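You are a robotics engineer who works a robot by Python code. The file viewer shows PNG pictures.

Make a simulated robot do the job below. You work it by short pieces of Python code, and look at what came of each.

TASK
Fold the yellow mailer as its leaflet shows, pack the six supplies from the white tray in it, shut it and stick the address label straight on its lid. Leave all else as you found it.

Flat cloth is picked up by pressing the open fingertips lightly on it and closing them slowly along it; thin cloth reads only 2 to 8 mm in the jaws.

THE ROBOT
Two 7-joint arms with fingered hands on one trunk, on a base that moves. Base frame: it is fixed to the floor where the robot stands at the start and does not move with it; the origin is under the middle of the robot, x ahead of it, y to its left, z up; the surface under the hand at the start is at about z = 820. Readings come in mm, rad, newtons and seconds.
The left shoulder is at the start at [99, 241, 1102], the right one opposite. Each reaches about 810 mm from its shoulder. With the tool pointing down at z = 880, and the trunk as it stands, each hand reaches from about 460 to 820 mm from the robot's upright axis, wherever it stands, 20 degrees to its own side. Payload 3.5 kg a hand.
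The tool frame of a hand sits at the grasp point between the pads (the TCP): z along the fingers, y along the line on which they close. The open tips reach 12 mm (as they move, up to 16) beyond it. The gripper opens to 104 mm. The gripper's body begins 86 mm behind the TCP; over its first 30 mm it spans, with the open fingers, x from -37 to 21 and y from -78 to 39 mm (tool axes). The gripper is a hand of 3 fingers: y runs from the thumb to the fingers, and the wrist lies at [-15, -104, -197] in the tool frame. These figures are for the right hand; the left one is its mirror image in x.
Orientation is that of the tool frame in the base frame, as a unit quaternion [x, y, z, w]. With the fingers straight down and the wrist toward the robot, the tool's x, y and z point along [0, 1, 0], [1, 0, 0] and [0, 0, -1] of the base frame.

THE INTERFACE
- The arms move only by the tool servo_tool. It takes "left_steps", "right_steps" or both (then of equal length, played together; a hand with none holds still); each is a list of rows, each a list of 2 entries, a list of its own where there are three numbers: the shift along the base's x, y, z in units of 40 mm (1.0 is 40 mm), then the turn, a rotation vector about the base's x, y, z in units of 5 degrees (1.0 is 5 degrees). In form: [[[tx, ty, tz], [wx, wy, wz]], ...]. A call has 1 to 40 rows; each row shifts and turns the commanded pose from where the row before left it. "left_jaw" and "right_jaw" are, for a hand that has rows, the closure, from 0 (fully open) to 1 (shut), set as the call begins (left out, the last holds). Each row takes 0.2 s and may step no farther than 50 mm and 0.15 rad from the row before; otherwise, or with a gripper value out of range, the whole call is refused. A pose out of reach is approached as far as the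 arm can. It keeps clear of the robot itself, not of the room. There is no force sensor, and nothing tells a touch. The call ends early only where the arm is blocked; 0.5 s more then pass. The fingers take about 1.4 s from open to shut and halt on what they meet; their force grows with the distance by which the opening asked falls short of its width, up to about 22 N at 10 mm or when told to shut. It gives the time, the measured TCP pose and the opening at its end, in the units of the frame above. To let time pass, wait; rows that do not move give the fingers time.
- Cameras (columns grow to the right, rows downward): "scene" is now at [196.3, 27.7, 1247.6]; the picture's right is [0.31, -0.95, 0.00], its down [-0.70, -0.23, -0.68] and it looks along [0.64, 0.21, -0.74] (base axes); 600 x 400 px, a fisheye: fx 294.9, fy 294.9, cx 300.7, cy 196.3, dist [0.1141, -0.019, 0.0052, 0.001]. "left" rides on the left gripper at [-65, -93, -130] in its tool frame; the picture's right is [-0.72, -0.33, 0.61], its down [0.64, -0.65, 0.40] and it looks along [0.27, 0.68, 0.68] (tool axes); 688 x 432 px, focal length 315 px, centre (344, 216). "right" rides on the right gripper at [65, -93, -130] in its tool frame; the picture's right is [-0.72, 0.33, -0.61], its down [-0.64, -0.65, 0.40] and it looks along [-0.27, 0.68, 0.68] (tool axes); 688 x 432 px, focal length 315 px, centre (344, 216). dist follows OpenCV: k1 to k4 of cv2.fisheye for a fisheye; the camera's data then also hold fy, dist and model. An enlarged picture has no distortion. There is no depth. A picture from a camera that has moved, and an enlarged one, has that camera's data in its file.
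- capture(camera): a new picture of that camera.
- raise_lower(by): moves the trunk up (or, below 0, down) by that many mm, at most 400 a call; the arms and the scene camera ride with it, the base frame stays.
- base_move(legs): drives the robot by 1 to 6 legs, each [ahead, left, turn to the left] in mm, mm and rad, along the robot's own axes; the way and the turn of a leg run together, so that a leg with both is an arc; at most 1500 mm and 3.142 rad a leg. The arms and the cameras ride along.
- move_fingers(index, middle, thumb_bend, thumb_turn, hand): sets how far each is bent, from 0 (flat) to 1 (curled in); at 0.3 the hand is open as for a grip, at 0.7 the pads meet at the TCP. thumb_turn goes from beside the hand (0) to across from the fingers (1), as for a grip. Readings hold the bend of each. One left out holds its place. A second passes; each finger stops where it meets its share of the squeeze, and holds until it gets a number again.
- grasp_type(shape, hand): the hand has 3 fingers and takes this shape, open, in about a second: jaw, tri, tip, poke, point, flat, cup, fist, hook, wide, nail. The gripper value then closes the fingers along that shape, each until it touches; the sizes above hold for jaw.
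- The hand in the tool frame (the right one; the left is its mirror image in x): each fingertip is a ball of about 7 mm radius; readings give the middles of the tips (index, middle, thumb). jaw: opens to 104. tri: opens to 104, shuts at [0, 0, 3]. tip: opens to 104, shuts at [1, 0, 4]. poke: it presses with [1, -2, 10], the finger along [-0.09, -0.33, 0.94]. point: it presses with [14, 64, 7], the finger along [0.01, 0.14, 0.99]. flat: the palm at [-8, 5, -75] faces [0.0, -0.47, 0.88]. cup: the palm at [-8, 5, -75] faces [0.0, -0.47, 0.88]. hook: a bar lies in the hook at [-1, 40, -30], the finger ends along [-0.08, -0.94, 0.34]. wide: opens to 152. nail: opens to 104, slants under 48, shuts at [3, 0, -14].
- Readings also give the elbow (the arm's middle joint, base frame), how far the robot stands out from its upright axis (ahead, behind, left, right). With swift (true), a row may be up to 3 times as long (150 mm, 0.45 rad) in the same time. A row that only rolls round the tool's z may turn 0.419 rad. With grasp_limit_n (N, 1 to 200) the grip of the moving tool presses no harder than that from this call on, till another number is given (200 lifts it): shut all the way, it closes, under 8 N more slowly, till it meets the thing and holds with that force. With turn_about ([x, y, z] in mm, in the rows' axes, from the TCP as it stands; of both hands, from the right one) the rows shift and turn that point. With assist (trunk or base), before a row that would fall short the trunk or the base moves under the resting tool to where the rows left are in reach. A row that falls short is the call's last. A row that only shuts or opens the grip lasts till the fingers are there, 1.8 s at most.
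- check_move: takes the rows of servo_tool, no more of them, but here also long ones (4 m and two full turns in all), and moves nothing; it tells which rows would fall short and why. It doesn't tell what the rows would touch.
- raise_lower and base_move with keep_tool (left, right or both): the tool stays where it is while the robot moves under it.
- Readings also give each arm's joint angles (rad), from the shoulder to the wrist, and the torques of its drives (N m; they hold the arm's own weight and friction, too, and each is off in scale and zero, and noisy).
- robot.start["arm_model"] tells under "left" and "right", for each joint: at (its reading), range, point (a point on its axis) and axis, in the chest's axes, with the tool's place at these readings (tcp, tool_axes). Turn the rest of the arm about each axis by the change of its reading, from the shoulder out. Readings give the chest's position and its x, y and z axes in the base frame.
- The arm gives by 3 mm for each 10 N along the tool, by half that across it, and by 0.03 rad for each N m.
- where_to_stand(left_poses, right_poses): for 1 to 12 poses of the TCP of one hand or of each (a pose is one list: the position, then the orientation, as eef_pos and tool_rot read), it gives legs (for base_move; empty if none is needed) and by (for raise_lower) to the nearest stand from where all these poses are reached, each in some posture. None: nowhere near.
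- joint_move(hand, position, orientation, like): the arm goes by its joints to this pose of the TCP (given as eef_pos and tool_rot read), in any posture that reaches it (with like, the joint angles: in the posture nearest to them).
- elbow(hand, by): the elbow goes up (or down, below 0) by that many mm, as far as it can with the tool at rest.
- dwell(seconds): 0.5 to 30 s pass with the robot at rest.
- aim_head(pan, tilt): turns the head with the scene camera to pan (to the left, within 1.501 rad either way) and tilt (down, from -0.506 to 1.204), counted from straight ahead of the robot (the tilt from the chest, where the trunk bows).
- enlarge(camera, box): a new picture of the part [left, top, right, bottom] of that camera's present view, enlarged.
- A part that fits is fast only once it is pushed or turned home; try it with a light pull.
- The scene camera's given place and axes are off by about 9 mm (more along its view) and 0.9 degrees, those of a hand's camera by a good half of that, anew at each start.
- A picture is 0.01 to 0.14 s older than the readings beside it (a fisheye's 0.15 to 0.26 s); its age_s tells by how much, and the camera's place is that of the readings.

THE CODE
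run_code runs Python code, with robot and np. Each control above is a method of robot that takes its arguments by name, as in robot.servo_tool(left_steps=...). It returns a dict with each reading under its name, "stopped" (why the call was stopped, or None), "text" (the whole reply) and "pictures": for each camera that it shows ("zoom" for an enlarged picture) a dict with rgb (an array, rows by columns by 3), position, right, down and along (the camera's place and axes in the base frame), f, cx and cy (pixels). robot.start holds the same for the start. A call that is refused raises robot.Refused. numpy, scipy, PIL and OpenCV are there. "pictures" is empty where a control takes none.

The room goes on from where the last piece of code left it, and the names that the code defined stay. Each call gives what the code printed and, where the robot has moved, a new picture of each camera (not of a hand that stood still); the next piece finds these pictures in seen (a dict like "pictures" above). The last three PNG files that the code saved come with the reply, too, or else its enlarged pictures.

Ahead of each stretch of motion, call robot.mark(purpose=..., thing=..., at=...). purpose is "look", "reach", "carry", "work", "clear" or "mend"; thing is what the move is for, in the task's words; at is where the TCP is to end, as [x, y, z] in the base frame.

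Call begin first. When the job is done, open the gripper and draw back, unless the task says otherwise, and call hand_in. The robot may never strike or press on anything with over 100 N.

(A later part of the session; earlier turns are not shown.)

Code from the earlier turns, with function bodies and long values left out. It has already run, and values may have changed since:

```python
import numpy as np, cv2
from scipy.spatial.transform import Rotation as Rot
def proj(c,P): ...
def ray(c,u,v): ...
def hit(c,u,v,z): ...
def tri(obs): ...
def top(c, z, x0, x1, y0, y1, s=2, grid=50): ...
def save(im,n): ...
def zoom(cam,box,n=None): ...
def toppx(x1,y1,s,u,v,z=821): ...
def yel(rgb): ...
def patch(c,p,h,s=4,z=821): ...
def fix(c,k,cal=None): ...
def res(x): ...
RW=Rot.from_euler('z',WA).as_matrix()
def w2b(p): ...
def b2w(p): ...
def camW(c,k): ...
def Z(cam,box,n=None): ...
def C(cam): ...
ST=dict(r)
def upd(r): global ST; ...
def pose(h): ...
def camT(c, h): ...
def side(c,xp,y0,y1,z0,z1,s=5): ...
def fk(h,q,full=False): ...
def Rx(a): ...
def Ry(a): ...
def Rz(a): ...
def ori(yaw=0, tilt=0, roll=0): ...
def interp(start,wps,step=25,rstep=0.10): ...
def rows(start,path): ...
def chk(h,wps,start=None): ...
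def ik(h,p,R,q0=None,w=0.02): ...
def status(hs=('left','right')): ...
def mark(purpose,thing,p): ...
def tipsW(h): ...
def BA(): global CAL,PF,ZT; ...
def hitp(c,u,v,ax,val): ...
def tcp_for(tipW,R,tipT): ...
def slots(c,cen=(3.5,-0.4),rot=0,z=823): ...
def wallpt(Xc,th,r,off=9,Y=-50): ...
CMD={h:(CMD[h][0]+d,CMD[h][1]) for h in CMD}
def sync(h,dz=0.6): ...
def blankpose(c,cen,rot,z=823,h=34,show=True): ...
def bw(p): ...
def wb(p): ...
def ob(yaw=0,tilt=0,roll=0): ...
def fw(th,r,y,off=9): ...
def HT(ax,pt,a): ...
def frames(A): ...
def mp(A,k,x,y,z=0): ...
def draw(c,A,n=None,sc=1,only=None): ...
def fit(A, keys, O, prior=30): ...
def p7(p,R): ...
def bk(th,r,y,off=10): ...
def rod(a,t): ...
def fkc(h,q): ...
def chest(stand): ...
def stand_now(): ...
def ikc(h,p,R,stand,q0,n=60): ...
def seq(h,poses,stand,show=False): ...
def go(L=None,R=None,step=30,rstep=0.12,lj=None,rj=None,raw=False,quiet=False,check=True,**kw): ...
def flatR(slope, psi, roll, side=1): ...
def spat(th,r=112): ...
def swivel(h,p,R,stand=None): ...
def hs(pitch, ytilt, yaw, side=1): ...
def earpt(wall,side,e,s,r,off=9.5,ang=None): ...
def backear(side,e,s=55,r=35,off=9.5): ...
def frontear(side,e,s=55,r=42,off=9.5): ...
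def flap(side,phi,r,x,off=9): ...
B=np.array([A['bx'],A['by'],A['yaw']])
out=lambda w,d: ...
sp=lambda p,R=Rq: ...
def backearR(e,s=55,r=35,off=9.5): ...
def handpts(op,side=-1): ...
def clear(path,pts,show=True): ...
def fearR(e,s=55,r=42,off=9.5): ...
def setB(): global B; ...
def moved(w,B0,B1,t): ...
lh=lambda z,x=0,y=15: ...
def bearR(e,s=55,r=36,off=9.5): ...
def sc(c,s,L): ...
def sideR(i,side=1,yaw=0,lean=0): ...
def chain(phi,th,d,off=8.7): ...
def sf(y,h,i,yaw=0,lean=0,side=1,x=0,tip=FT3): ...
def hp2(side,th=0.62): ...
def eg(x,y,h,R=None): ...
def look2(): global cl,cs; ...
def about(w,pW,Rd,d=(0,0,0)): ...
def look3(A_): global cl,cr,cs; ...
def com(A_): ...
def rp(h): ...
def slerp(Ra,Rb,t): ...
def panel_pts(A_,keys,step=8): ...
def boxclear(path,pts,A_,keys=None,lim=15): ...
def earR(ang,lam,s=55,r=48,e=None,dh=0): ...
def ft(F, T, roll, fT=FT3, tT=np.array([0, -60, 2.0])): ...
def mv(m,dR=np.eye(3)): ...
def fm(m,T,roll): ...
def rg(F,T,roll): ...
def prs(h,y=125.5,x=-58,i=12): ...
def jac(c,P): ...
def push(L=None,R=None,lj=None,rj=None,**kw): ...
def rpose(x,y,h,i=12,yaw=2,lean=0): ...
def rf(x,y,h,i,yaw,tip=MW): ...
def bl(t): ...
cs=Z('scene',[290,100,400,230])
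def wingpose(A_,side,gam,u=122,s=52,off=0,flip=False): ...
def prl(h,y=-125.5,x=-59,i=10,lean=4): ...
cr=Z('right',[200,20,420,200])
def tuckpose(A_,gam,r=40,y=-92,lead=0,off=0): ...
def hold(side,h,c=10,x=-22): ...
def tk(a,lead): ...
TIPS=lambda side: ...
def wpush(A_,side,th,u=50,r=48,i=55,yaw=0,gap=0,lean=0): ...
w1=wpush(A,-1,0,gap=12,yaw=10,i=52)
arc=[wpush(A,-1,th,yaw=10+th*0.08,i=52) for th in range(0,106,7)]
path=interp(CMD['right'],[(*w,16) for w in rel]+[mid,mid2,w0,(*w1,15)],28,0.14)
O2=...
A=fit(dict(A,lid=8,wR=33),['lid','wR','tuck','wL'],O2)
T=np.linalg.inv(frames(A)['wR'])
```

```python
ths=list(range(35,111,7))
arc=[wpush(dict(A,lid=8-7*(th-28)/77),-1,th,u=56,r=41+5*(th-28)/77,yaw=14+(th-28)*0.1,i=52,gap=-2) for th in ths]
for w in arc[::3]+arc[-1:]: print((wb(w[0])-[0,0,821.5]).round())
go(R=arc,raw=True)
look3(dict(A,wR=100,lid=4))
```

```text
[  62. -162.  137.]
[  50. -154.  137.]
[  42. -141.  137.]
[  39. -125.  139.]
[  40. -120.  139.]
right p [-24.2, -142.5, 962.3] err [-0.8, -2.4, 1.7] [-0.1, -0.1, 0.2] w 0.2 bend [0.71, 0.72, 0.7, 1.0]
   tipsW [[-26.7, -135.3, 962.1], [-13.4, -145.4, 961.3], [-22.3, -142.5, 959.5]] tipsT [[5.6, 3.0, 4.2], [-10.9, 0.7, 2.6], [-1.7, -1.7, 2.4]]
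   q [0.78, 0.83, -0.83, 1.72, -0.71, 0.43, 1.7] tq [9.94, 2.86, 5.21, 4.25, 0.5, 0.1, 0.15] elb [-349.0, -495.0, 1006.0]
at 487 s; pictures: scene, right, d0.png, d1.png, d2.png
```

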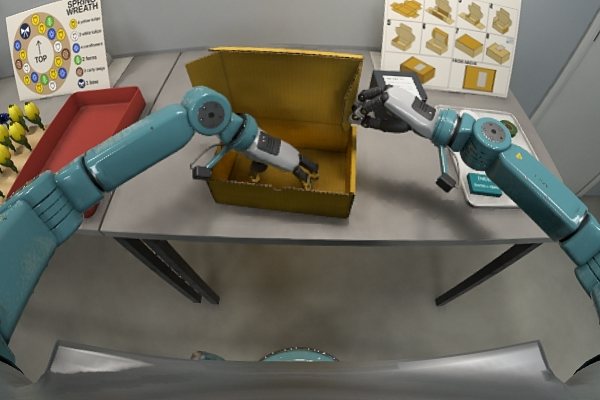

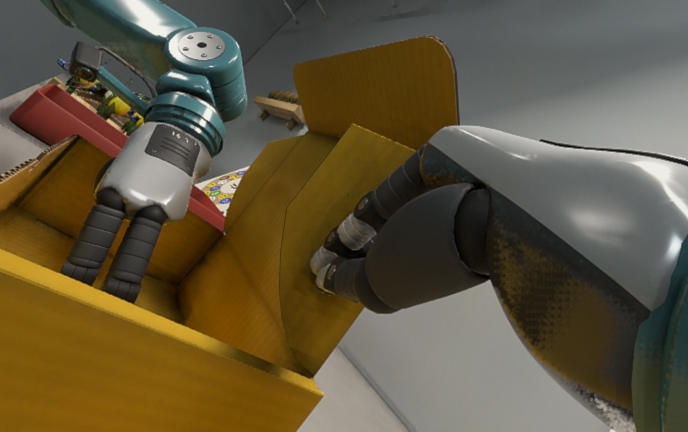

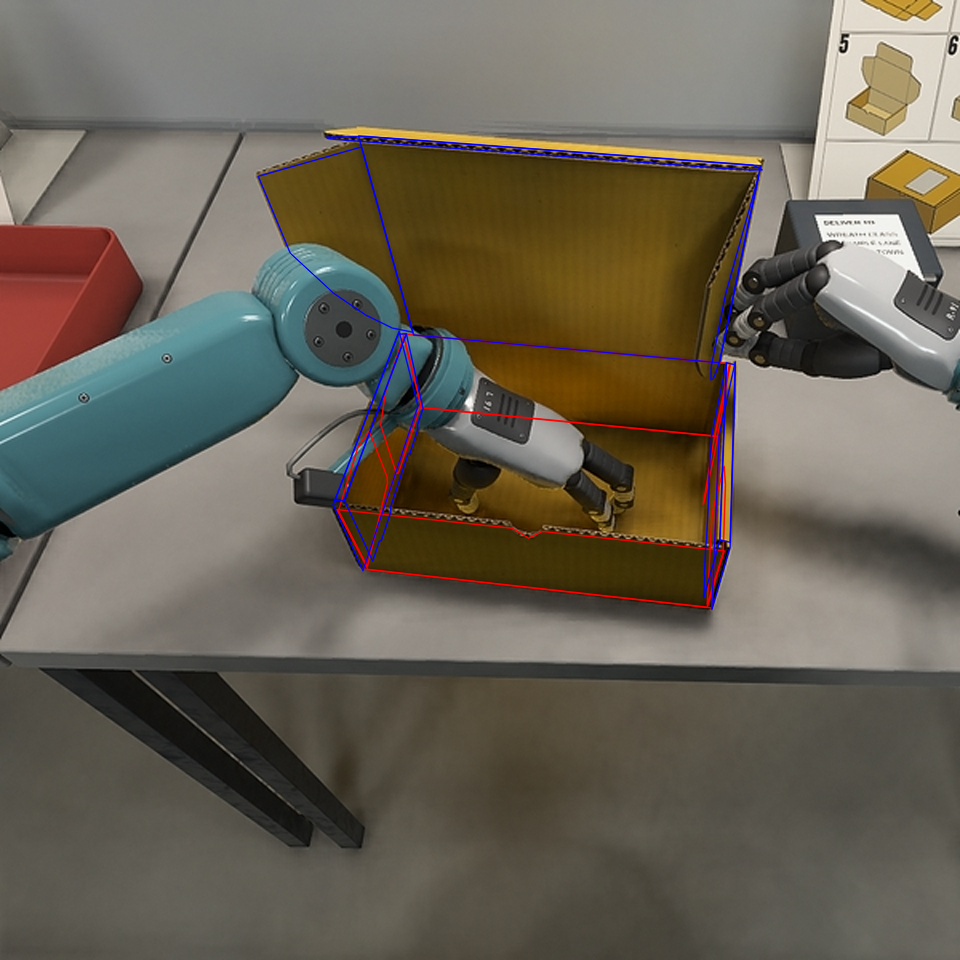

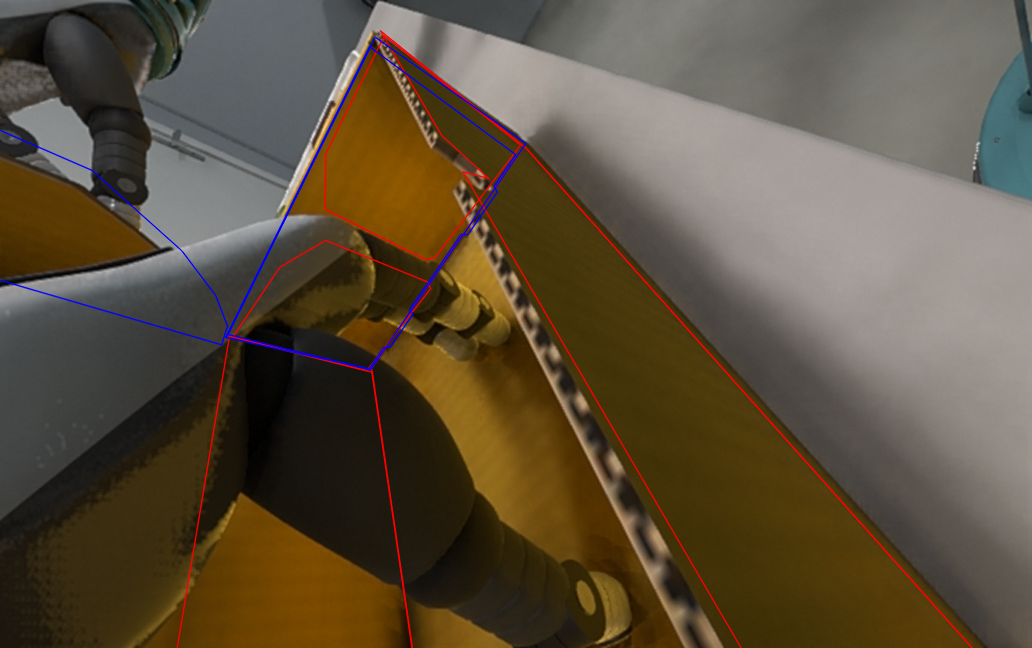

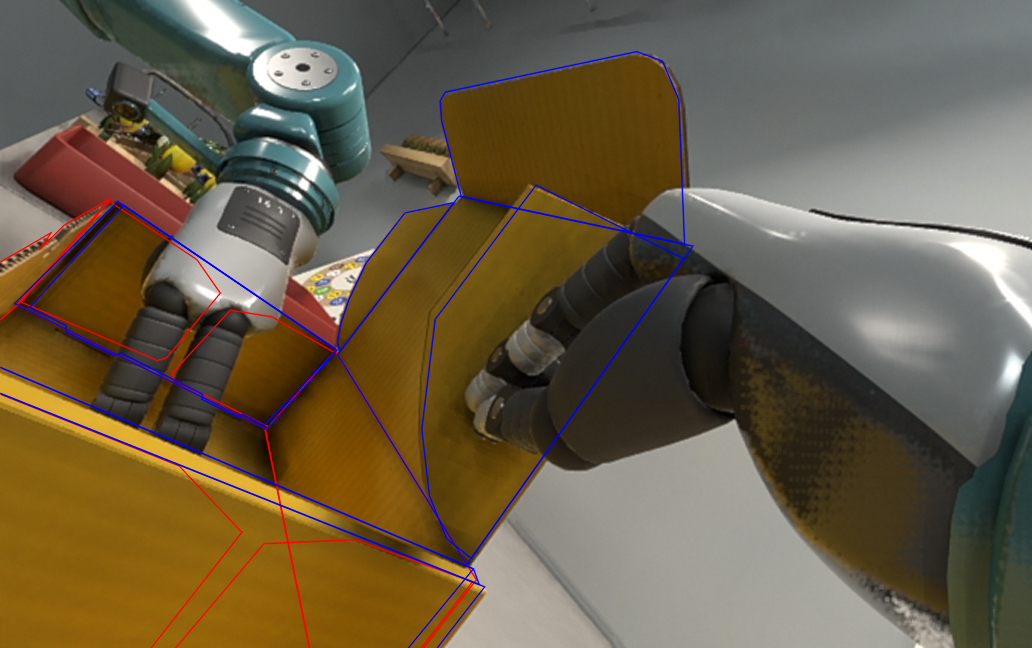

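```python
A.update(wR=57,lid=1,tuck=60)
def leanR(R,a): return Rot.from_rotvec(-np.radians(a)*(Rz(B[2])@np.array([0,1.,0]))).as_matrix()@R
p,R=CMD['right']
S=[wpush(dict(A,lid=2),-1,80,u=56,r=46,yaw=21,i=52),wpush(A,-1,57,u=58,r=48,yaw=22,i=50,gap=8),(bw([5,-200,821.5+160]),sideR(48,-1,-28))]
E=(bw([-28,-25,821.5+122]),leanR(sideR(0,-1,-8),12))
st=stand_now();q=np.array(ST['right_joint angles'])
for w in S: q,e,m,pts=ikc('right',*w,st,q)
qE,e,m,pts=ikc('right',*E,st,[1.2,0.55,-1.19,1.36,1.7,-1.26,-0.8]);print(q.round(2),qE.round(2),e,m)
def fkW(h,q,st):
    pc,Rc=chest(st);P,Rt,pts,ax=fkc(h,q);return (Rc@P+pc,Rc@Rt)
JP=[fkW('right',q+(qE-q)*t,st) for t in np.linspace(0,1,11)]
for w in JP: print((wb(w[0])-[0,0,821.5]).round(),w[1][:,2].round(2))
boxclear(JP,handpts(50,-1),A,['wR','lid','tuck','oR','f'],lim=40)
l0=wpush(A,1,0,r=94,gap=10,yaw=12,i=52);l1=wpush(A,1,0,gap=12,yaw=10,i=52)
p,R=CMD['left']
Wl=[(p+[-3,0,18],R,10),(bw([-36,25,821.5+70]),leanR(R,4)),(bw([-42,55,821.5+118]),leanR(R,6)),(bw([-25,170,821.5+140]),slerp(R,l0[1],0.5)),(bw([45,232,821.5+142]),slerp(R,l0[1],0.9)),l0,(*l1,15)]
Pl=interp(CMD['left'],Wl,30,0.14);larc=[wpush(A,1,th,yaw=10+th*0.08,i=52) for th in range(0,106,7)]
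print(len(Pl),np.round(seq('left',Pl[::2]+larc[::5],st),2));print(chk('left',Pl+larc[::3])['text'][:200])
boxclear(Pl[1:8],handpts(90,1),A,['wL','lid','tuck','oL','f'],lim=30);boxclear(Pl[8:],handpts(30,1),A,['wL','lid','tuck','oL','f'],lim=30);clear(Pl+larc,handpts(10,1))
```

```text
[ 0.75  1.21 -0.89  2.   -0.31  0.26  1.47] [ 1.4   0.48 -1.3   1.86  1.13 -1.08 -0.02] 1.1718907585177295e-13 0.6520459086374131
[   5. -200.  160.] [ 0.42  0.61 -0.67]
[  34. -184.  174.] [ 0.5   0.6  -0.63]
[  57. -168.  182.] [ 0.55  0.56 -0.62]
[  74. -151.  182.] [ 0.57  0.51 -0.64]
[  84. -132.  178.] [ 0.57  0.46 -0.68]
[  85. -110.  169.] [ 0.53  0.41 -0.74]
[ 77. -87. 158.] [ 0.47  0.34 -0.81]
[ 60. -65. 146.] [ 0.4   0.27 -0.88]
[ 36. -46. 136.] [ 0.32  0.19 -0.93]
[  6. -32. 127.] [ 0.26  0.09 -0.96]
[-28. -25. 122.] [ 0.21 -0.02 -0.98]
11 {'wR': (-11, 'thenar', 6), 'lid': (-7, 'pip', 6), 'tuck': (-6, 'palm', 6)}
21 [ 0.89  0.82  0.67  0.7   0.74  0.54  0.38 -0.2  -0.53 -0.48 -0.44 -0.34  0.29  0.5   0.61]
left hand would fall short: row 14, 15, 16, 17 (row 14: the arm is stretched; short by 5.0 mm and 0.017 rad; another posture of the arm reaches the last pose; with assist the robot looks for a place f
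7 {'oL': (22, 'th', 5)}
13 {'wL': (4, 'idx', 7)}
{'table': (2, 'idx', 0)}
at 489 s; pictures: scene
```

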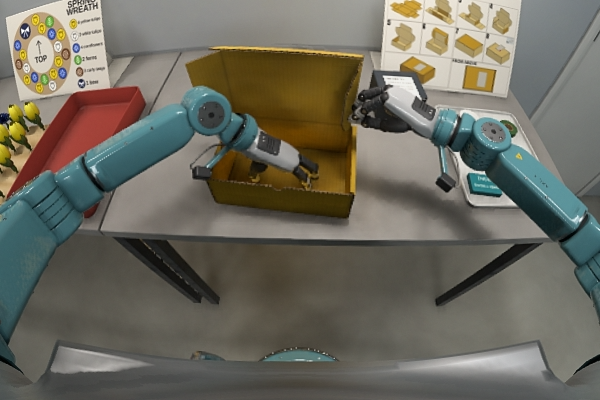

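```python
A0=dict(A);A1=dict(A,yaw=0);Bsave=B.copy();A.update(yaw=0);setB()
items={'spool':(140,-490),'tape':(115,-600),'glue':(15,-515),'moss':(-70,-455),'pins':(-62,-535),'wire':(-35,-597)}
def down(hd,lean=0):
    a=np.radians(hd);y=np.array([np.cos(a),np.sin(a),0]);z=np.array([0,0,-1.]);return Ry(-lean)@np.stack([np.cross(y,z),y,z],1)
qR=np.array([1.2,0.55,-1.19,1.36,1.7,-1.26,-0.8]);qL=np.array(ST['left_joint angles'])
l0=wpush(A,1,0,r=94,gap=10,yaw=12,i=52)
for st in [(-520,-50,0,1177),(-505,-95,0,1177),(-520,-80,0,1177),(-500,-60,-8,1177),(-490,-70,0,1177)]:
    o={k:[ (lambda r:round(r[2],1) if r[1]<2 else -9)(ikc('right',np.array([*v,840.]),down(hd),st,qR)) for hd in (-45,0,45,90)] for k,v in items.items()}
    bx_=[ (lambda r:round(r[2],1) if r[1]<2 else -9)(ikc('right',bw([x,y,845]),down(hd,l),st,qR)) for x,y,hd,l in ((-45,70,0,0),(-45,-70,0,0),(40,70,90,20),(-45,70,90,10),(40,-70,0,0))]
    r=ikc('left',*l0,st,[1.05,0.62,-0.81,0.97,2.3,-1.1,-1.5])
    print(st,'wing',round(r[1]),round(r[2],2),r[0].round(1),'box',bx_);print('   ',o)
A.update(A0);setB()
```

```text
(-520, -50, 0, 1177) wing 0 0.42 [ 0.9  0.5 -0.2  0.8  2.1 -1.6 -1.5] box [np.float64(0.3), np.float64(0.4), np.float64(0.5), np.float64(0.6), np.float64(0.6)]
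    {'spool': [np.float64(0.8), np.float64(0.9), -9, -9], 'tape': [np.float64(0.8), np.float64(0.5), -9, -9], 'glue': [np.float64(0.7), np.float64(0.9), np.float64(0.9), -9], 'moss': [np.float64(0.4), np.float64(0.5), np.float64(0.8), np.float64(0.6)], 'pins': [np.float64(0.6), np.float64(0.7), np.float64(1.0), np.float64(0.5)], 'wire': [np.float64(0.8), np.float64(1.0), np.float64(0.7), -9]}
(-505, -95, 0, 1177) wing 0 0.34 [ 1.   0.6 -0.2  0.7  2.2 -1.7 -1.6] box [np.float64(0.2), np.float64(0.4), np.float64(0.4), np.float64(0.5), np.float64(0.5)]
    {'spool': [np.float64(0.7), np.float64(1.1), np.float64(0.4), -9], 'tape': [np.float64(0.9), np.float64(0.9), -9, -9], 'glue': [np.float64(0.6), np.float64(0.8), np.float64(1.0), np.float64(0.5)], 'moss': [np.float64(0.3), np.float64(0.3), np.float64(0.6), np.float64(0.7)], 'pins': [np.float64(0.4), np.float64(0.5), np.float64(0.9), np.float64(0.5)], 'wire': [np.float64(0.7), np.float64(0.8), np.float64(0.9), np.float64(0.4)]}
(-520, -80, 0, 1177) wing 0 0.35 [ 1.   0.6 -0.3  0.7  2.1 -1.7 -1.6] box [np.float64(0.2), np.float64(0.5), np.float64(0.5), np.float64(0.5), np.float64(0.6)]
    {'spool': [np.float64(0.8), np.float64(1.0), -9, -9], 'tape': [np.float64(0.9), np.float64(0.7), -9, -9], 'glue': [np.float64(0.7), np.float64(0.9), np.float64(0.9), np.float64(0.4)], 'moss': [np.float64(0.4), np.float64(0.4), np.float64(0.7), np.float64(0.6)], 'pins': [np.float64(0.5), np.float64(0.6), np.float64(1.0), np.float64(0.5)], 'wire': [np.float64(0.7), np.float64(0.9), np.float64(0.8), -9]}
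(-500, -60, -8, 1177) wing 0 0.43 [ 0.6  0.7  0.1  1.1  2.1 -1.6 -1.4] box [np.float64(0.1), np.float64(0.5), np.float64(0.4), np.float64(0.4), np.float64(0.6)]
    {'spool': [np.float64(0.8), np.float64(0.8), -9, -9], 'tape': [np.float64(0.7), np.float64(0.4), -9, -9], 'glue': [np.float64(0.7), np.float64(1.0), np.float64(0.9), -9], 'moss': [np.float64(0.4), np.float64(0.5), np.float64(0.8), np.float64(0.6)], 'pins': [np.float64(0.6), np.float64(0.7), np.float64(0.9), np.float64(0.5)], 'wire': [np.float64(0.8), np.float64(1.0), np.float64(0.8), -9]}
(-490, -70, 0, 1177) wing 0 0.42 [ 0.8  0.6 -0.1  1.   2.1 -1.6 -1.5] box [np.float64(0.2), np.float64(0.4), np.float64(0.5), np.float64(0.6), np.float64(0.5)]
    {'spool': [np.float64(0.7), np.float64(1.2), np.float64(0.5), -9], 'tape': [np.float64(0.9), np.float64(0.9), -9, -9], 'glue': [np.float64(0.7), np.float64(0.8), np.float64(1.0), np.float64(0.5)], 'moss': [np.float64(0.3), np.float64(0.3), np.float64(0.6), np.float64(0.7)], 'pins': [np.float64(0.4), np.float64(0.6), np.float64(0.8), np.float64(0.5)], 'wire': [np.float64(0.7), np.float64(0.8), np.float64(0.8), np.float64(0.4)]}
at 489 s; pictures: none, as the robot has not moved
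```

```python
b0=bw([0,0,821.5]);dB=np.array([-8,0,0.])
w=CMD['left'];Lt=[about(w,b0,Rz(6.3*t),dB*t) for t in (0,0,0.2,0.45,0.7,0.9,1)]
S1=[wpush(dict(A,lid=2),-1,88,u=56,r=46,yaw=21,i=52),wpush(dict(A,lid=2),-1,68,u=57,r=47,yaw=22,i=52),wpush(A,-1,55,u=58,r=52,yaw=22,i=50,gap=10)]
A.update(yaw=0,bx=A['bx']-8);setB()
S=(bw([-40,-200,821.5+160]),sideR(46,-1,-32))
p,R=Lt[-1]
l0=wpush(A,1,0,r=94,gap=10,yaw=12,i=52)
Wl=[(p+[-2,0,10],R,6),(p+[-3,0,22],R,14),(bw([-36,25,821.5+70]),leanR(R,4)),(bw([-44,55,821.5+118]),leanR(R,6)),(bw([-45,160,821.5+140]),slerp(R,l0[1],0.5)),(bw([-25,245,821.5+140]),slerp(R,l0[1],0.85))]
Pl=Lt+interp(Lt[-1],Wl,30,0.14);Pr=S1+interp(S1[-1],[S],22,0.1)
boxclear(Pl[8:],handpts(90,1),A,['wL','lid','tuck','oL','f'],lim=30);clear(Pl[8:],handpts(104,1))
mark('clear','right wing of the lid; square the mailer',S[0])
go(L=Pl,R=Pr,raw=True)
st=stand_now();q=np.array(ST['right_joint angles'])
from scipy.optimize import least_squares
def f_(x):
    qq=np.r_[x,0.75,-0.55,q[6]-(0.75-q[4])];P,Rr=fkW('right',qq,st)
    return np.r_[(wb(P)-[-115,-110,821.5+150])/50,(x-q[:4])*0.2]
x=least_squares(f_,q[:4]).x;qT=np.r_[x,0.75,-0.55,q[6]-(0.75-q[4])];print(q.round(2),qT.round(2))
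JP=[fkW('right',q+(qT-q)*t,st) for t in np.linspace(0,1,7)]
for w in JP: print((wb(w[0])-[0,0,821.5]).round(),w[1][:,2].round(2),w[1][:,1].round(2))
boxclear(JP,handpts(10,-1),A,['wR','lid','tuck','oR','f'],lim=60)
cs=Z('scene',[110,60,430,290]);draw(cs,A,'d0.png',sc=1.6)
```

```text
13 {'oL': (22, 'th', 6), 'f': (28, 'cam', 0)}
{'table': (3, 'idx', 0)}
left p [-84.1, 226.3, 960.1] err [-1.3, -1.8, -1.4] [0.0, -0.1, -0.1] w 103.0 bend [0.32, 0.3, 0.33, 0.97]
   tipsW [[-83.2, 183.8, 996.5], [-66.0, 183.9, 999.1], [-89.9, 267.4, 917.0]] tipsT [[-5.6, 55.6, 3.2], [11.4, 59.2, 4.0], [0.2, -59.8, 1.9]]
   q [0.73, 1.01, -0.57, 1.38, 2.52, -1.27, -1.57] tq [6.54, 5.89, 7.22, 3.08, 0.66, 0.11, 0.12] elb [-393.0, 443.0, 1043.0]
right p [-98.7, -217.5, 982.6] err [-0.9, -0.6, 1.1] [0.1, 0.2, 0.3] w 0.2 bend [0.7, 0.72, 0.7, 1.0]
   tipsW [[-100.8, -210.2, 981.9], [-88.2, -221.2, 981.3], [-97.4, -218.3, 980.3]] tipsT [[5.6, 3.0, 4.2], [-10.9, 0.7, 2.6], [-1.5, -1.6, 1.6]]
   q [0.54, 1.24, -0.67, 2.08, -0.56, 0.32, 1.7] tq [7.09, 8.02, 5.45, 2.33, 0.3, -0.15, 0.12] elb [-423.0, -566.0, 1076.0]
[ 0.54  1.24 -0.67  2.08 -0.56  0.32  1.7 ] [ 0.55  1.05 -0.73  2.47  0.75 -0.55  0.4 ]
[ -40. -203.  160.] [ 0.37  0.61 -0.7 ] [0.37 0.59 0.72]
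[ -34. -184.  184.] [ 0.45  0.64 -0.62] [0.36 0.5  0.78]
[ -31. -171.  196.] [ 0.5   0.63 -0.59] [0.39 0.44 0.81]
[ -35. -158.  195.] [ 0.51  0.61 -0.61] [0.44 0.42 0.79]
[ -48. -144.  184.] [ 0.48  0.57 -0.67] [0.49 0.45 0.74]
[ -75. -128.  168.] [ 0.4   0.54 -0.74] [0.53 0.53 0.66]
[-115. -110.  150.] [ 0.28  0.5  -0.82] [0.51 0.64 0.57]
7 {'wR': (26, 'mid', 2), 'oR': (59, 'th', 6), 'f': (56, 'th', 6)}
at 495 s; pictures: scene, right, left, d0.png
```

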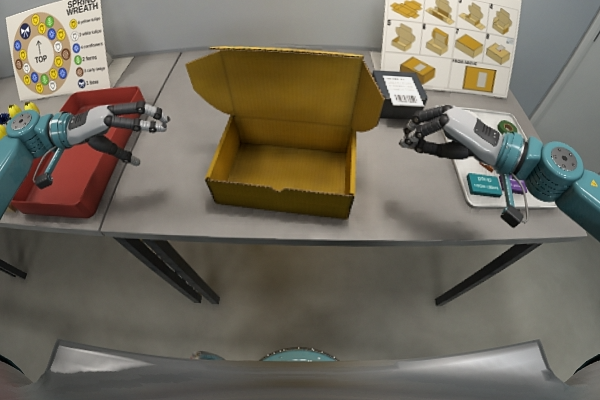

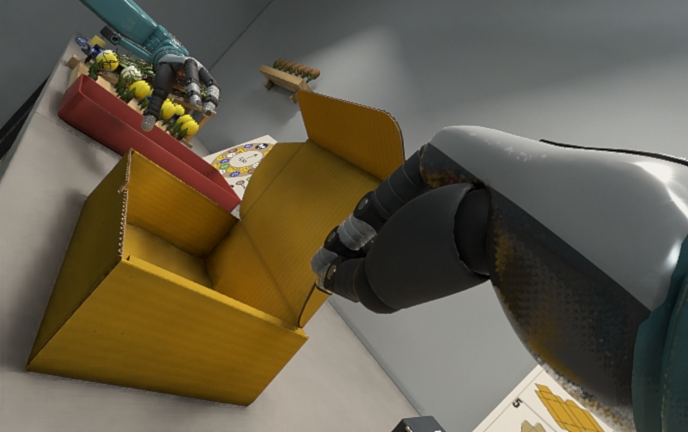

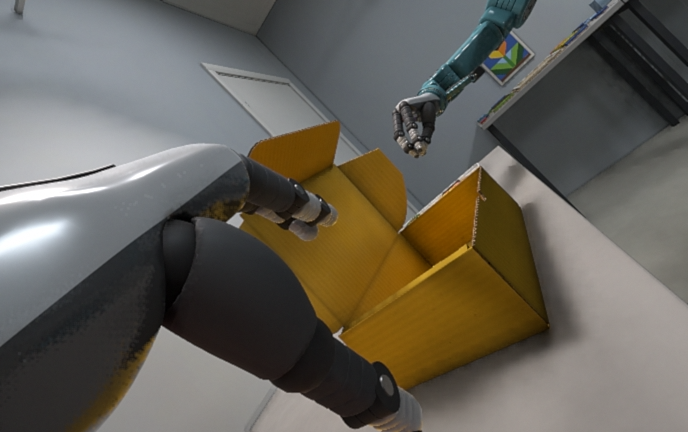

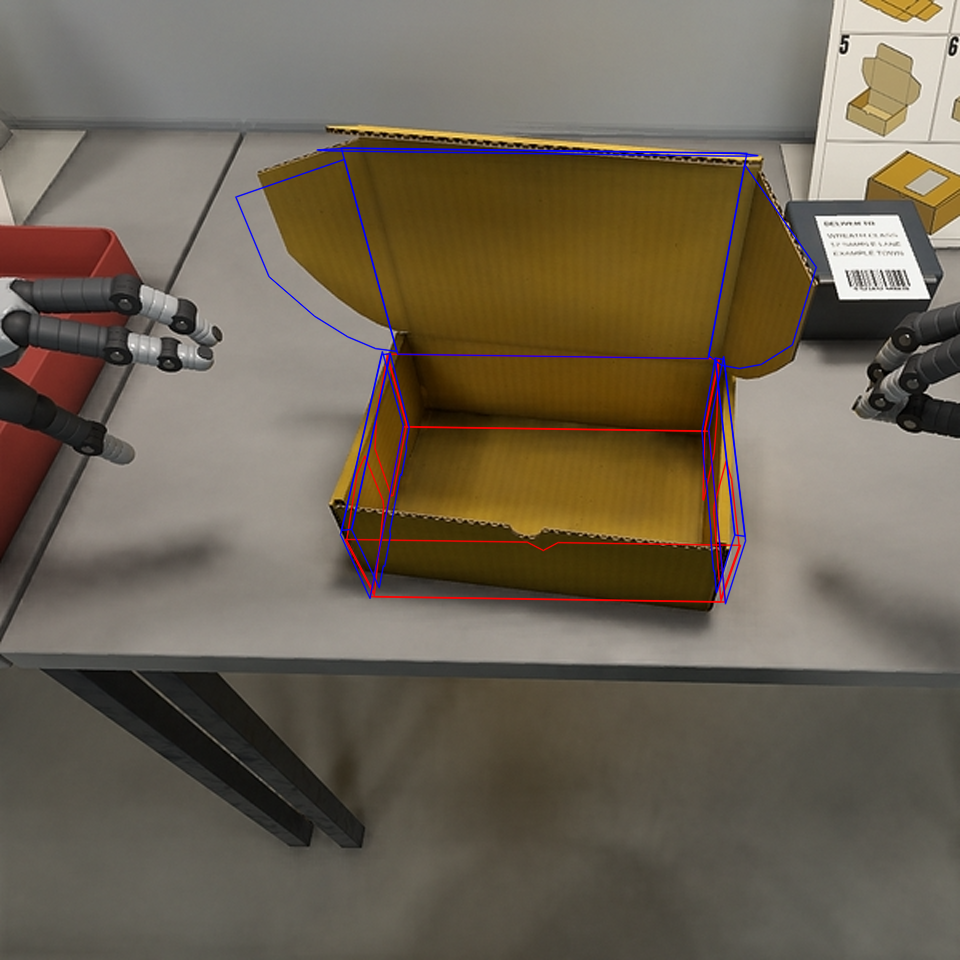

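```python
A.update(bx=-49.8,by=-16.9,yaw=-6.3,lid=3,tuck=58,wR=57);setB()
l0=wpush(A,1,0,r=94,gap=10,yaw=12,i=52)
for st in [(-500,-70,0,1177),(-505,-60,-4,1177),(-495,-75,-4,1177),(-485,-80,0,1177)]:
    o={k:[ (lambda r:float(round(r[2],1)) if r[1]<2 else -9)(ikc('right',np.array([*v,840.]),down(hd),st,qR)) for hd in (-45,0,45,90)] for k,v in items.items()}
    bx_=[ (lambda r:float(round(r[2],1)) if r[1]<2 else -9)(ikc('right',bw([x,y,845]),down(hd,l),st,qR)) for x,y,hd,l in ((-45,70,0,0),(-45,-70,0,0),(40,70,90,20),(-45,70,90,10),(40,-70,0,0),(-45,70,45,0))]
    r=ikc('left',*l0,st,ST['left_joint angles'])
    print(st,'wing',round(r[1]),round(r[2],2),r[0].round(1),'box',bx_);print('   ',o)
zs=Z('scene',[425,95,570,215],'z0.png')
```

```text
(-500, -70, 0, 1177) wing 0 0.24 [ 1.2  0.5 -0.5  0.4  2.2 -1.8 -1.7] box [0.2, 0.4, 0.5, 0.5, 0.5, 0.5]
    {'spool': [0.8, 1.1, 0.2, -9], 'tape': [0.9, 0.8, -9, -9], 'glue': [0.7, 0.8, 1.0, 0.4], 'moss': [0.3, 0.4, 0.7, 0.6], 'pins': [0.5, 0.6, 0.9, 0.5], 'wire': [0.7, 0.9, 0.8, 0.3]}
(-505, -60, -4, 1177) wing 0 0.3 [ 1.   0.6 -0.3  0.7  2.2 -1.7 -1.6] box [0.2, 0.4, 0.4, 0.5, 0.6, 0.4]
    {'spool': [0.8, 0.9, -9, -9], 'tape': [0.9, 0.6, -9, -9], 'glue': [0.7, 0.9, 0.9, -9], 'moss': [0.4, 0.4, 0.8, 0.6], 'pins': [0.5, 0.7, 1.0, 0.5], 'wire': [0.8, 1.0, 0.8, -9]}
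(-495, -75, -4, 1177) wing 0 0.29 [ 1.   0.7 -0.3  0.7  2.2 -1.7 -1.6] box [0.1, 0.4, 0.4, 0.4, 0.5, 0.4]
    {'spool': [0.8, 1.1, -9, -9], 'tape': [0.9, 0.8, -9, -9], 'glue': [0.7, 0.8, 0.9, 0.4], 'moss': [0.3, 0.4, 0.7, 0.6], 'pins': [0.5, 0.6, 1.0, 0.5], 'wire': [0.7, 0.9, 0.8, 0.3]}
(-485, -80, 0, 1177) wing 0 0.27 [ 1.1  0.6 -0.4  0.6  2.2 -1.7 -1.6] box [0.2, 0.4, 0.5, 0.5, 0.5, 0.4]
    {'spool': [0.7, 1.2, 0.6, -9], 'tape': [0.9, 1.0, -9, -9], 'glue': [0.6, 0.7, 1.0, 0.5], 'moss': [0.2, 0.3, 0.6, 0.7], 'pins': [0.4, 0.5, 0.8, 0.5], 'wire': [0.6, 0.8, 0.9, 0.4]}
at 497 s; pictures: z0.png
```

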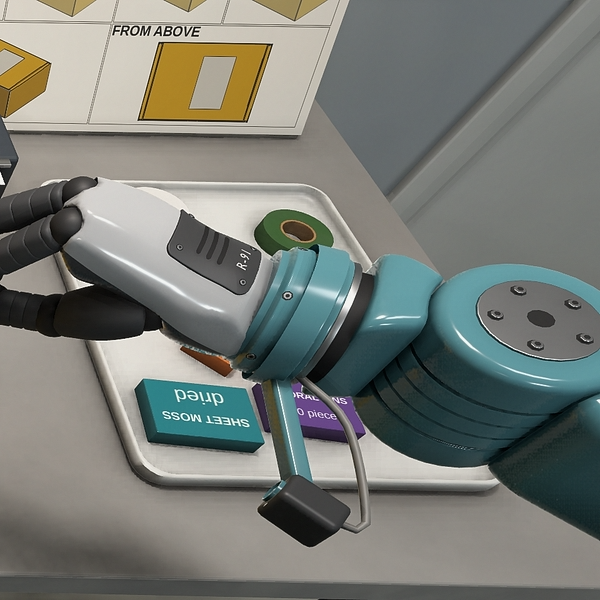

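```python
mark('reach','left wing of the lid',l0[0])
r=upd(robot.base_move(legs=[[76,-16,-0.10]],keep_tool='left'));print(r['stopped'],r['text'].split('time_s')[0])
for h in CMD: CMD[h]=pose(h)
st=stand_now();print(st);status()
q=np.array(ST['right_joint angles'])
def f_(x):
    qq=np.r_[x,0.8,-0.6,q[6]-(0.8-q[4])];P,Rr=fkW('right',qq,st)
    return np.r_[(wb(P)-[-35,-195,821.5+150])/50,(x-q[:4])*0.3]
x=least_squares(f_,q[:4]).x;qT=np.r_[x,0.8,-0.6,q[6]-(0.8-q[4])];print(q.round(2),qT.round(2))
JP=[fkW('right',q+(qT-q)*t,st) for t in np.linspace(0,1,7)]
for w in JP: print((wb(w[0])-[0,0,821.5]).round(),w[1][:,2].round(2),w[1][:,1].round(2))
boxclear(JP,handpts(10,-1),A,['wR','lid','tuck','oR','f'],lim=60)
cs=Z('scene',[110,90,430,320]);draw(cs,A,'d0.png',sc=1.6)
```

```text
None 
(np.float64(-496.89987295911146), np.float64(-70.60600790529483), np.float64(-4.790520439489389), 1174.2)
left p [-83.8, 228.4, 960.1] err [0.0, 0.0, 0.0] [0.0, 0.0, 0.0] w 103.0 bend [0.32, 0.3, 0.33, 0.97]
   tipsW [[-82.7, 185.7, 996.3], [-65.5, 185.9, 999.0], [-89.8, 269.5, 917.1]] tipsT [[-5.6, 55.6, 3.2], [11.4, 59.2, 4.0], [0.2, -59.8, 1.9]]
   q [-0.35, 1.37, 0.21, 1.72, 2.86, -1.16, -1.84] tq [3.49, 7.29, 7.34, 1.69, 0.68, -0.15, 0.09] elb [-380.0, 462.0, 1110.0]
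right p [-42.4, -282.3, 982.9] err [0.0, 0.0, 0.0] [0.0, 0.0, 0.0] w 0.2 bend [0.7, 0.72, 0.7, 1.0]
   tipsW [[-43.7, -274.8, 982.2], [-32.3, -287.0, 981.6], [-41.2, -283.2, 980.6]] tipsT [[5.6, 3.0, 4.2], [-10.9, 0.7, 2.6], [-1.5, -1.6, 1.6]]
   q [0.54, 1.25, -0.67, 2.08, -0.56, 0.31, 1.71] tq [7.21, 7.98, 5.83, 2.18, 0.35, -0.13, 0.07] elb [-404.0, -598.0, 1076.0]
[ 0.54  1.25 -0.67  2.08 -0.56  0.31  1.71] [ 0.56  1.11 -0.68  2.49  0.8  -0.6   0.35]
[  36. -266.  159.] [ 0.43  0.57 -0.7 ] [0.43 0.55 0.72]
[  45. -250.  186.] [ 0.52  0.58 -0.62] [0.41 0.46 0.79]
[  49. -241.  200.] [ 0.58  0.56 -0.59] [0.43 0.41 0.81]
[  47. -232.  200.] [ 0.59  0.52 -0.62] [0.48 0.39 0.78]
[  33. -222.  188.] [ 0.55  0.47 -0.69] [0.54 0.42 0.73]
[   7. -209.  170.] [ 0.47  0.43 -0.77] [0.58 0.51 0.64]
[ -35. -195.  150.] [ 0.35  0.39 -0.85] [0.57 0.63 0.53]
7 {'wR': (27, 'idx', 5)}
at 501 s; pictures: scene, right, d0.png
```

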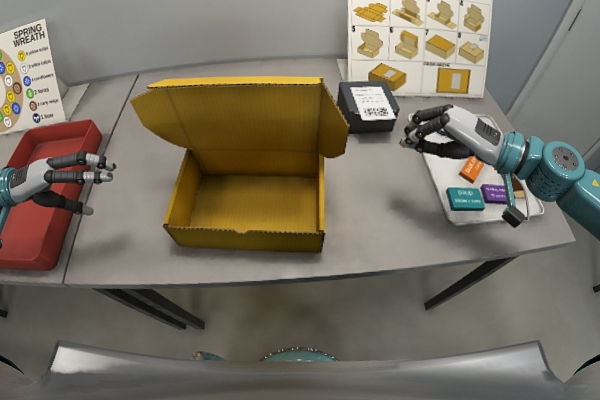

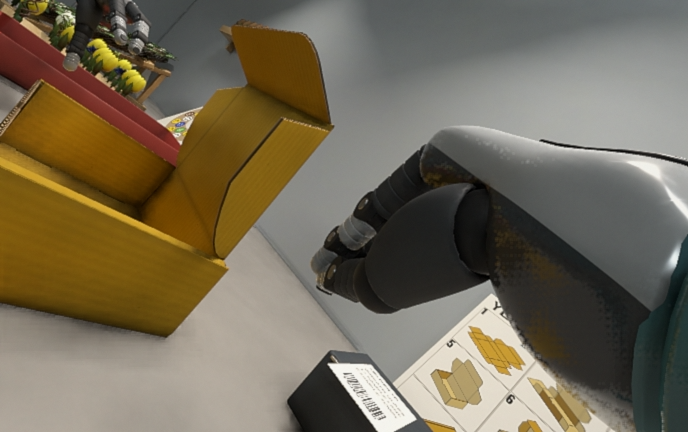

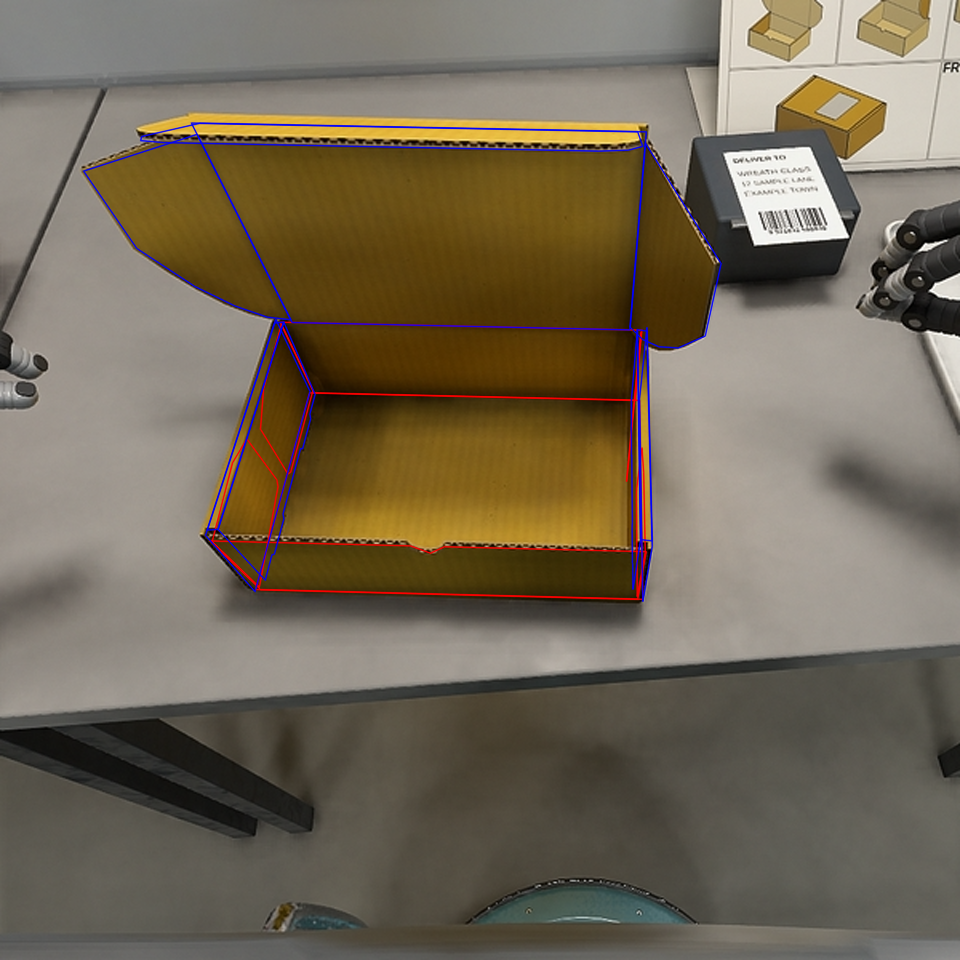

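```python
def f_(x):
    qq=np.r_[x,0.9,-0.6,q[6]-(0.9-q[4])];P,Rr=fkW('right',qq,st)
    return np.r_[(wb(P)-[-20,-205,821.5+150])/50,(x-q[:4])*0.3,max(0,x[3]-2.33)*10]
x=least_squares(f_,q[:4]).x;qT=np.r_[x,0.9,-0.6,q[6]-(0.9-q[4])];print(qT.round(2))
JP=[fkW('right',q+(qT-q)*t,st) for t in np.linspace(0,1,9)]
boxclear(JP,handpts(10,-1),A,['wR','lid','tuck','oR','f'],lim=60);clear(JP,handpts(10,-1))
T_=JP[-1];print((wb(T_[0])-[0,0,821.5]).round(),T_[1].round(2))
def jm(h,w,like):
    Rb=RW@w[1];r=upd(robot.joint_move(hand=h,position=[float(a) for a in w2b(w[0])],orientation=Rot.from_matrix(Rb).as_quat().tolist(),like=[float(a) for a in like]))
    print(r['stopped'],r['text'].split('time_s')[0]);CMD[h]=pose(h);status((h,));return r
```

```text
[ 0.59  1.03 -0.68  2.36  0.9  -0.6   0.25]
9 {'wR': (21, 'idx', 8)}
{}
[   0. -197.  138.] [[-0.72  0.61  0.33]
 [ 0.69  0.6   0.4 ]
 [ 0.04  0.52 -0.85]]
at 501 s; pictures: none, as the robot has not moved
```

```python
T2=(T_[0]+Rz(B[2])@np.array([-6,-14,12]),T_[1])
mark('reach','base of the mailer: hold it down',bw([-22,-10,828]))
r=jm('right',T2,qT)
def holdR(h,y=-5,x=-18): return (bw([x,y,821.5+h]),leanR(sideR(0,-1,0),10))
Wr=[(bw([-38,-140,821.5+140]),slerp(CMD['right'][1],holdR(0)[1],0.45)),(bw([-42,-55,821.5+122]),slerp(CMD['right'][1],holdR(0)[1],0.9)),holdR(75,-15,-30),(*holdR(22),18),(*holdR(5),6)]
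Pr=interp(CMD['right'],Wr,28,0.13)
l0=wpush(A,1,0,r=94,gap=11,yaw=16,i=50);l1=wpush(A,1,0,gap=14,yaw=14,i=50,u=46,r=46)
Pl=interp(CMD['left'],[(bw([20,236,821.5+138]),slerp(CMD['left'][1],l0[1],0.6)),l0,(*l1,14)],22,0.1)
boxclear(Pr[:-4],handpts(104,-1),A,['wR','lid','tuck','oR','f'],lim=30);boxclear(Pr[-4:],handpts(104,-1),A,['wR','lid','tuck','oR','f'],lim=30);boxclear(Pl,handpts(10,1),A,['wL','lid','oL'],lim=30)
print(len(Pr),len(Pl));print(chk('right',Pr)['text'][:200]);print(chk('left',Pl)['text'][:200])
```

```text
None 
right p [-78.9, -225.9, 971.3] err [0.0, 0.0, 0.0] [0.0, 0.0, 0.0] w 0.2 bend [0.7, 0.72, 0.7, 1.0]
   tipsW [[-79.7, -218.5, 969.6], [-69.8, -232.0, 969.0], [-78.2, -227.3, 969.0]] tipsT [[5.6, 3.0, 4.2], [-10.9, 0.7, 2.6], [-1.5, -1.6, 1.6]]
   q [0.58, 1.13, -0.67, 2.38, 0.96, -0.54, 0.25] tq [7.2, 6.44, 4.83, 2.48, 0.11, 0.98, 0.04] elb [-386.0, -587.0, 1055.0]
13 {'wR': (-2, 'pipm', 0), 'tuck': (7, 'wrist', 9), 'oR': (23, 'th', 5)}
4 {'wR': (18, 'wrist', 1), 'tuck': (25, 'wrist', 0), 'f': (18, 'cam', 3)}
12 {'wL': (9, 'mcp', 11)}
17 12
every row is in reach
right fingertips at the last pose, as now bent (base frame): [[499.0, 338.0, 822.0], [513.0, 329.0, 827.0], [503.0, 330.0, 825.0]]
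every row is in reach
left fingertips at the last pose, as now bent (base frame): [[678.0, 396.0, 994.0], [694.0, 391.0, 996.0], [701.0, 469.0, 906.0]]
at 504 s; pictures: scene, right
```

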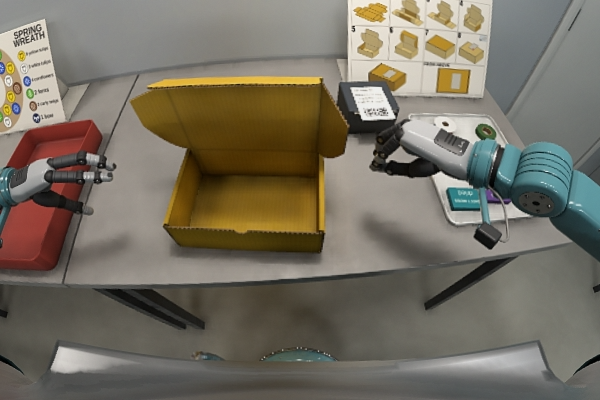

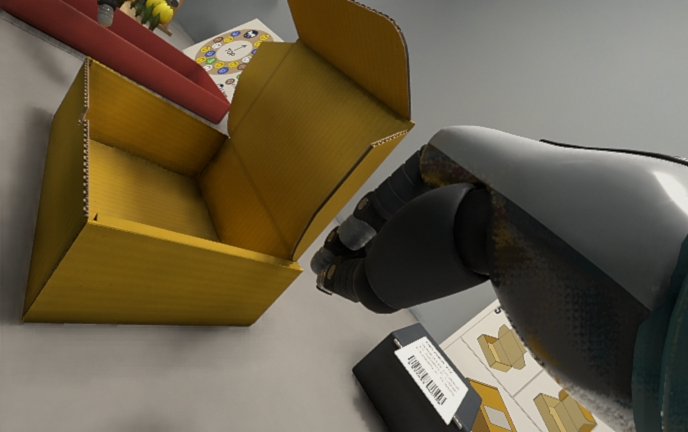

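```python
def holdR(h,y=0,x=-20): return (bw([x,y,821.5+h]),leanR(sideR(0,-1,-20),6))
Wr=[(bw([-44,-150,821.5+142]),slerp(CMD['right'][1],holdR(0)[1],0.35)),(bw([-44,-55,821.5+122]),slerp(CMD['right'][1],holdR(0)[1],0.9)),holdR(75,-12,-28),(*holdR(22),18),(*holdR(4.5),6)]
Pr=interp(CMD['right'],Wr,28,0.13)
boxclear(Pr[2:-4],handpts(104,-1),A,['wR','lid','tuck','oR','f'],lim=30);boxclear(Pr[-4:],handpts(104,-1),dict(A,lid=16),['wR','lid','tuck','oR','f'],lim=30)
mark('reach','base of the mailer and left wing of the lid',Pr[-1][0])
go(L=Pl,R=Pr,raw=True,lj=1.0,rj=0.316)
cs=Z('scene',[90,60,410,290]);draw(cs,A,'d0.png',sc=1.6);cl=C('left');draw(cl,A,'d1.png',sc=1.3);zs=Z('scene',[410,100,560,235],'z0.png')
```

```text
11 {'tuck': (25, 'wrist', 7), 'oR': (22, 'th', 3), 'f': (24, 'th', 5)}
4 {'wR': (21, 'wrist', 3), 'tuck': (-2, 'wrist', 0), 'f': (23, 'thenar', 3)}
left p [75.6, 138.8, 953.5] err [-0.5, -1.9, 0.3] [-0.1, 0.2, 0.2] w 0.0 bend [0.7, 0.7, 0.68, 1.0]
   tipsW [[70.3, 132.9, 953.5], [87.1, 134.1, 955.2], [75.7, 142.8, 944.4]] tipsT [[-6.1, 3.3, 4.0], [10.8, 5.3, 3.7], [0.7, -9.5, 2.8]]
   q [0.85, 0.74, -0.45, 1.05, 2.35, -1.41, -1.53] tq [7.63, 3.93, 5.58, 4.01, 0.69, 0.1, 0.1] elb [-218.0, 349.0, 1012.0]
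right p [-69.7, -14.9, 831.4] err [-0.0, -0.1, 5.4] [-0.2, 0.4, 0.2] w 97.7 bend [0.3, 0.3, 0.34, 0.98]
   tipsW [[-49.3, 39.9, 829.1], [-33.6, 33.3, 830.1], [-95.8, -69.4, 828.6]] tipsT [[6.0, 58.1, 3.4], [-11.0, 59.0, 4.1], [-0.3, -60.5, 1.1]]
   q [0.98, 0.21, -1.24, 1.79, 0.68, -1.17, 0.15] tq [7.75, -0.13, 1.67, 0.98, -0.03, -0.45, 0.02] elb [-221.0, -368.0, 975.0]
at 509 s; pictures: scene, right, left, d0.png, d1.png, z0.png
```

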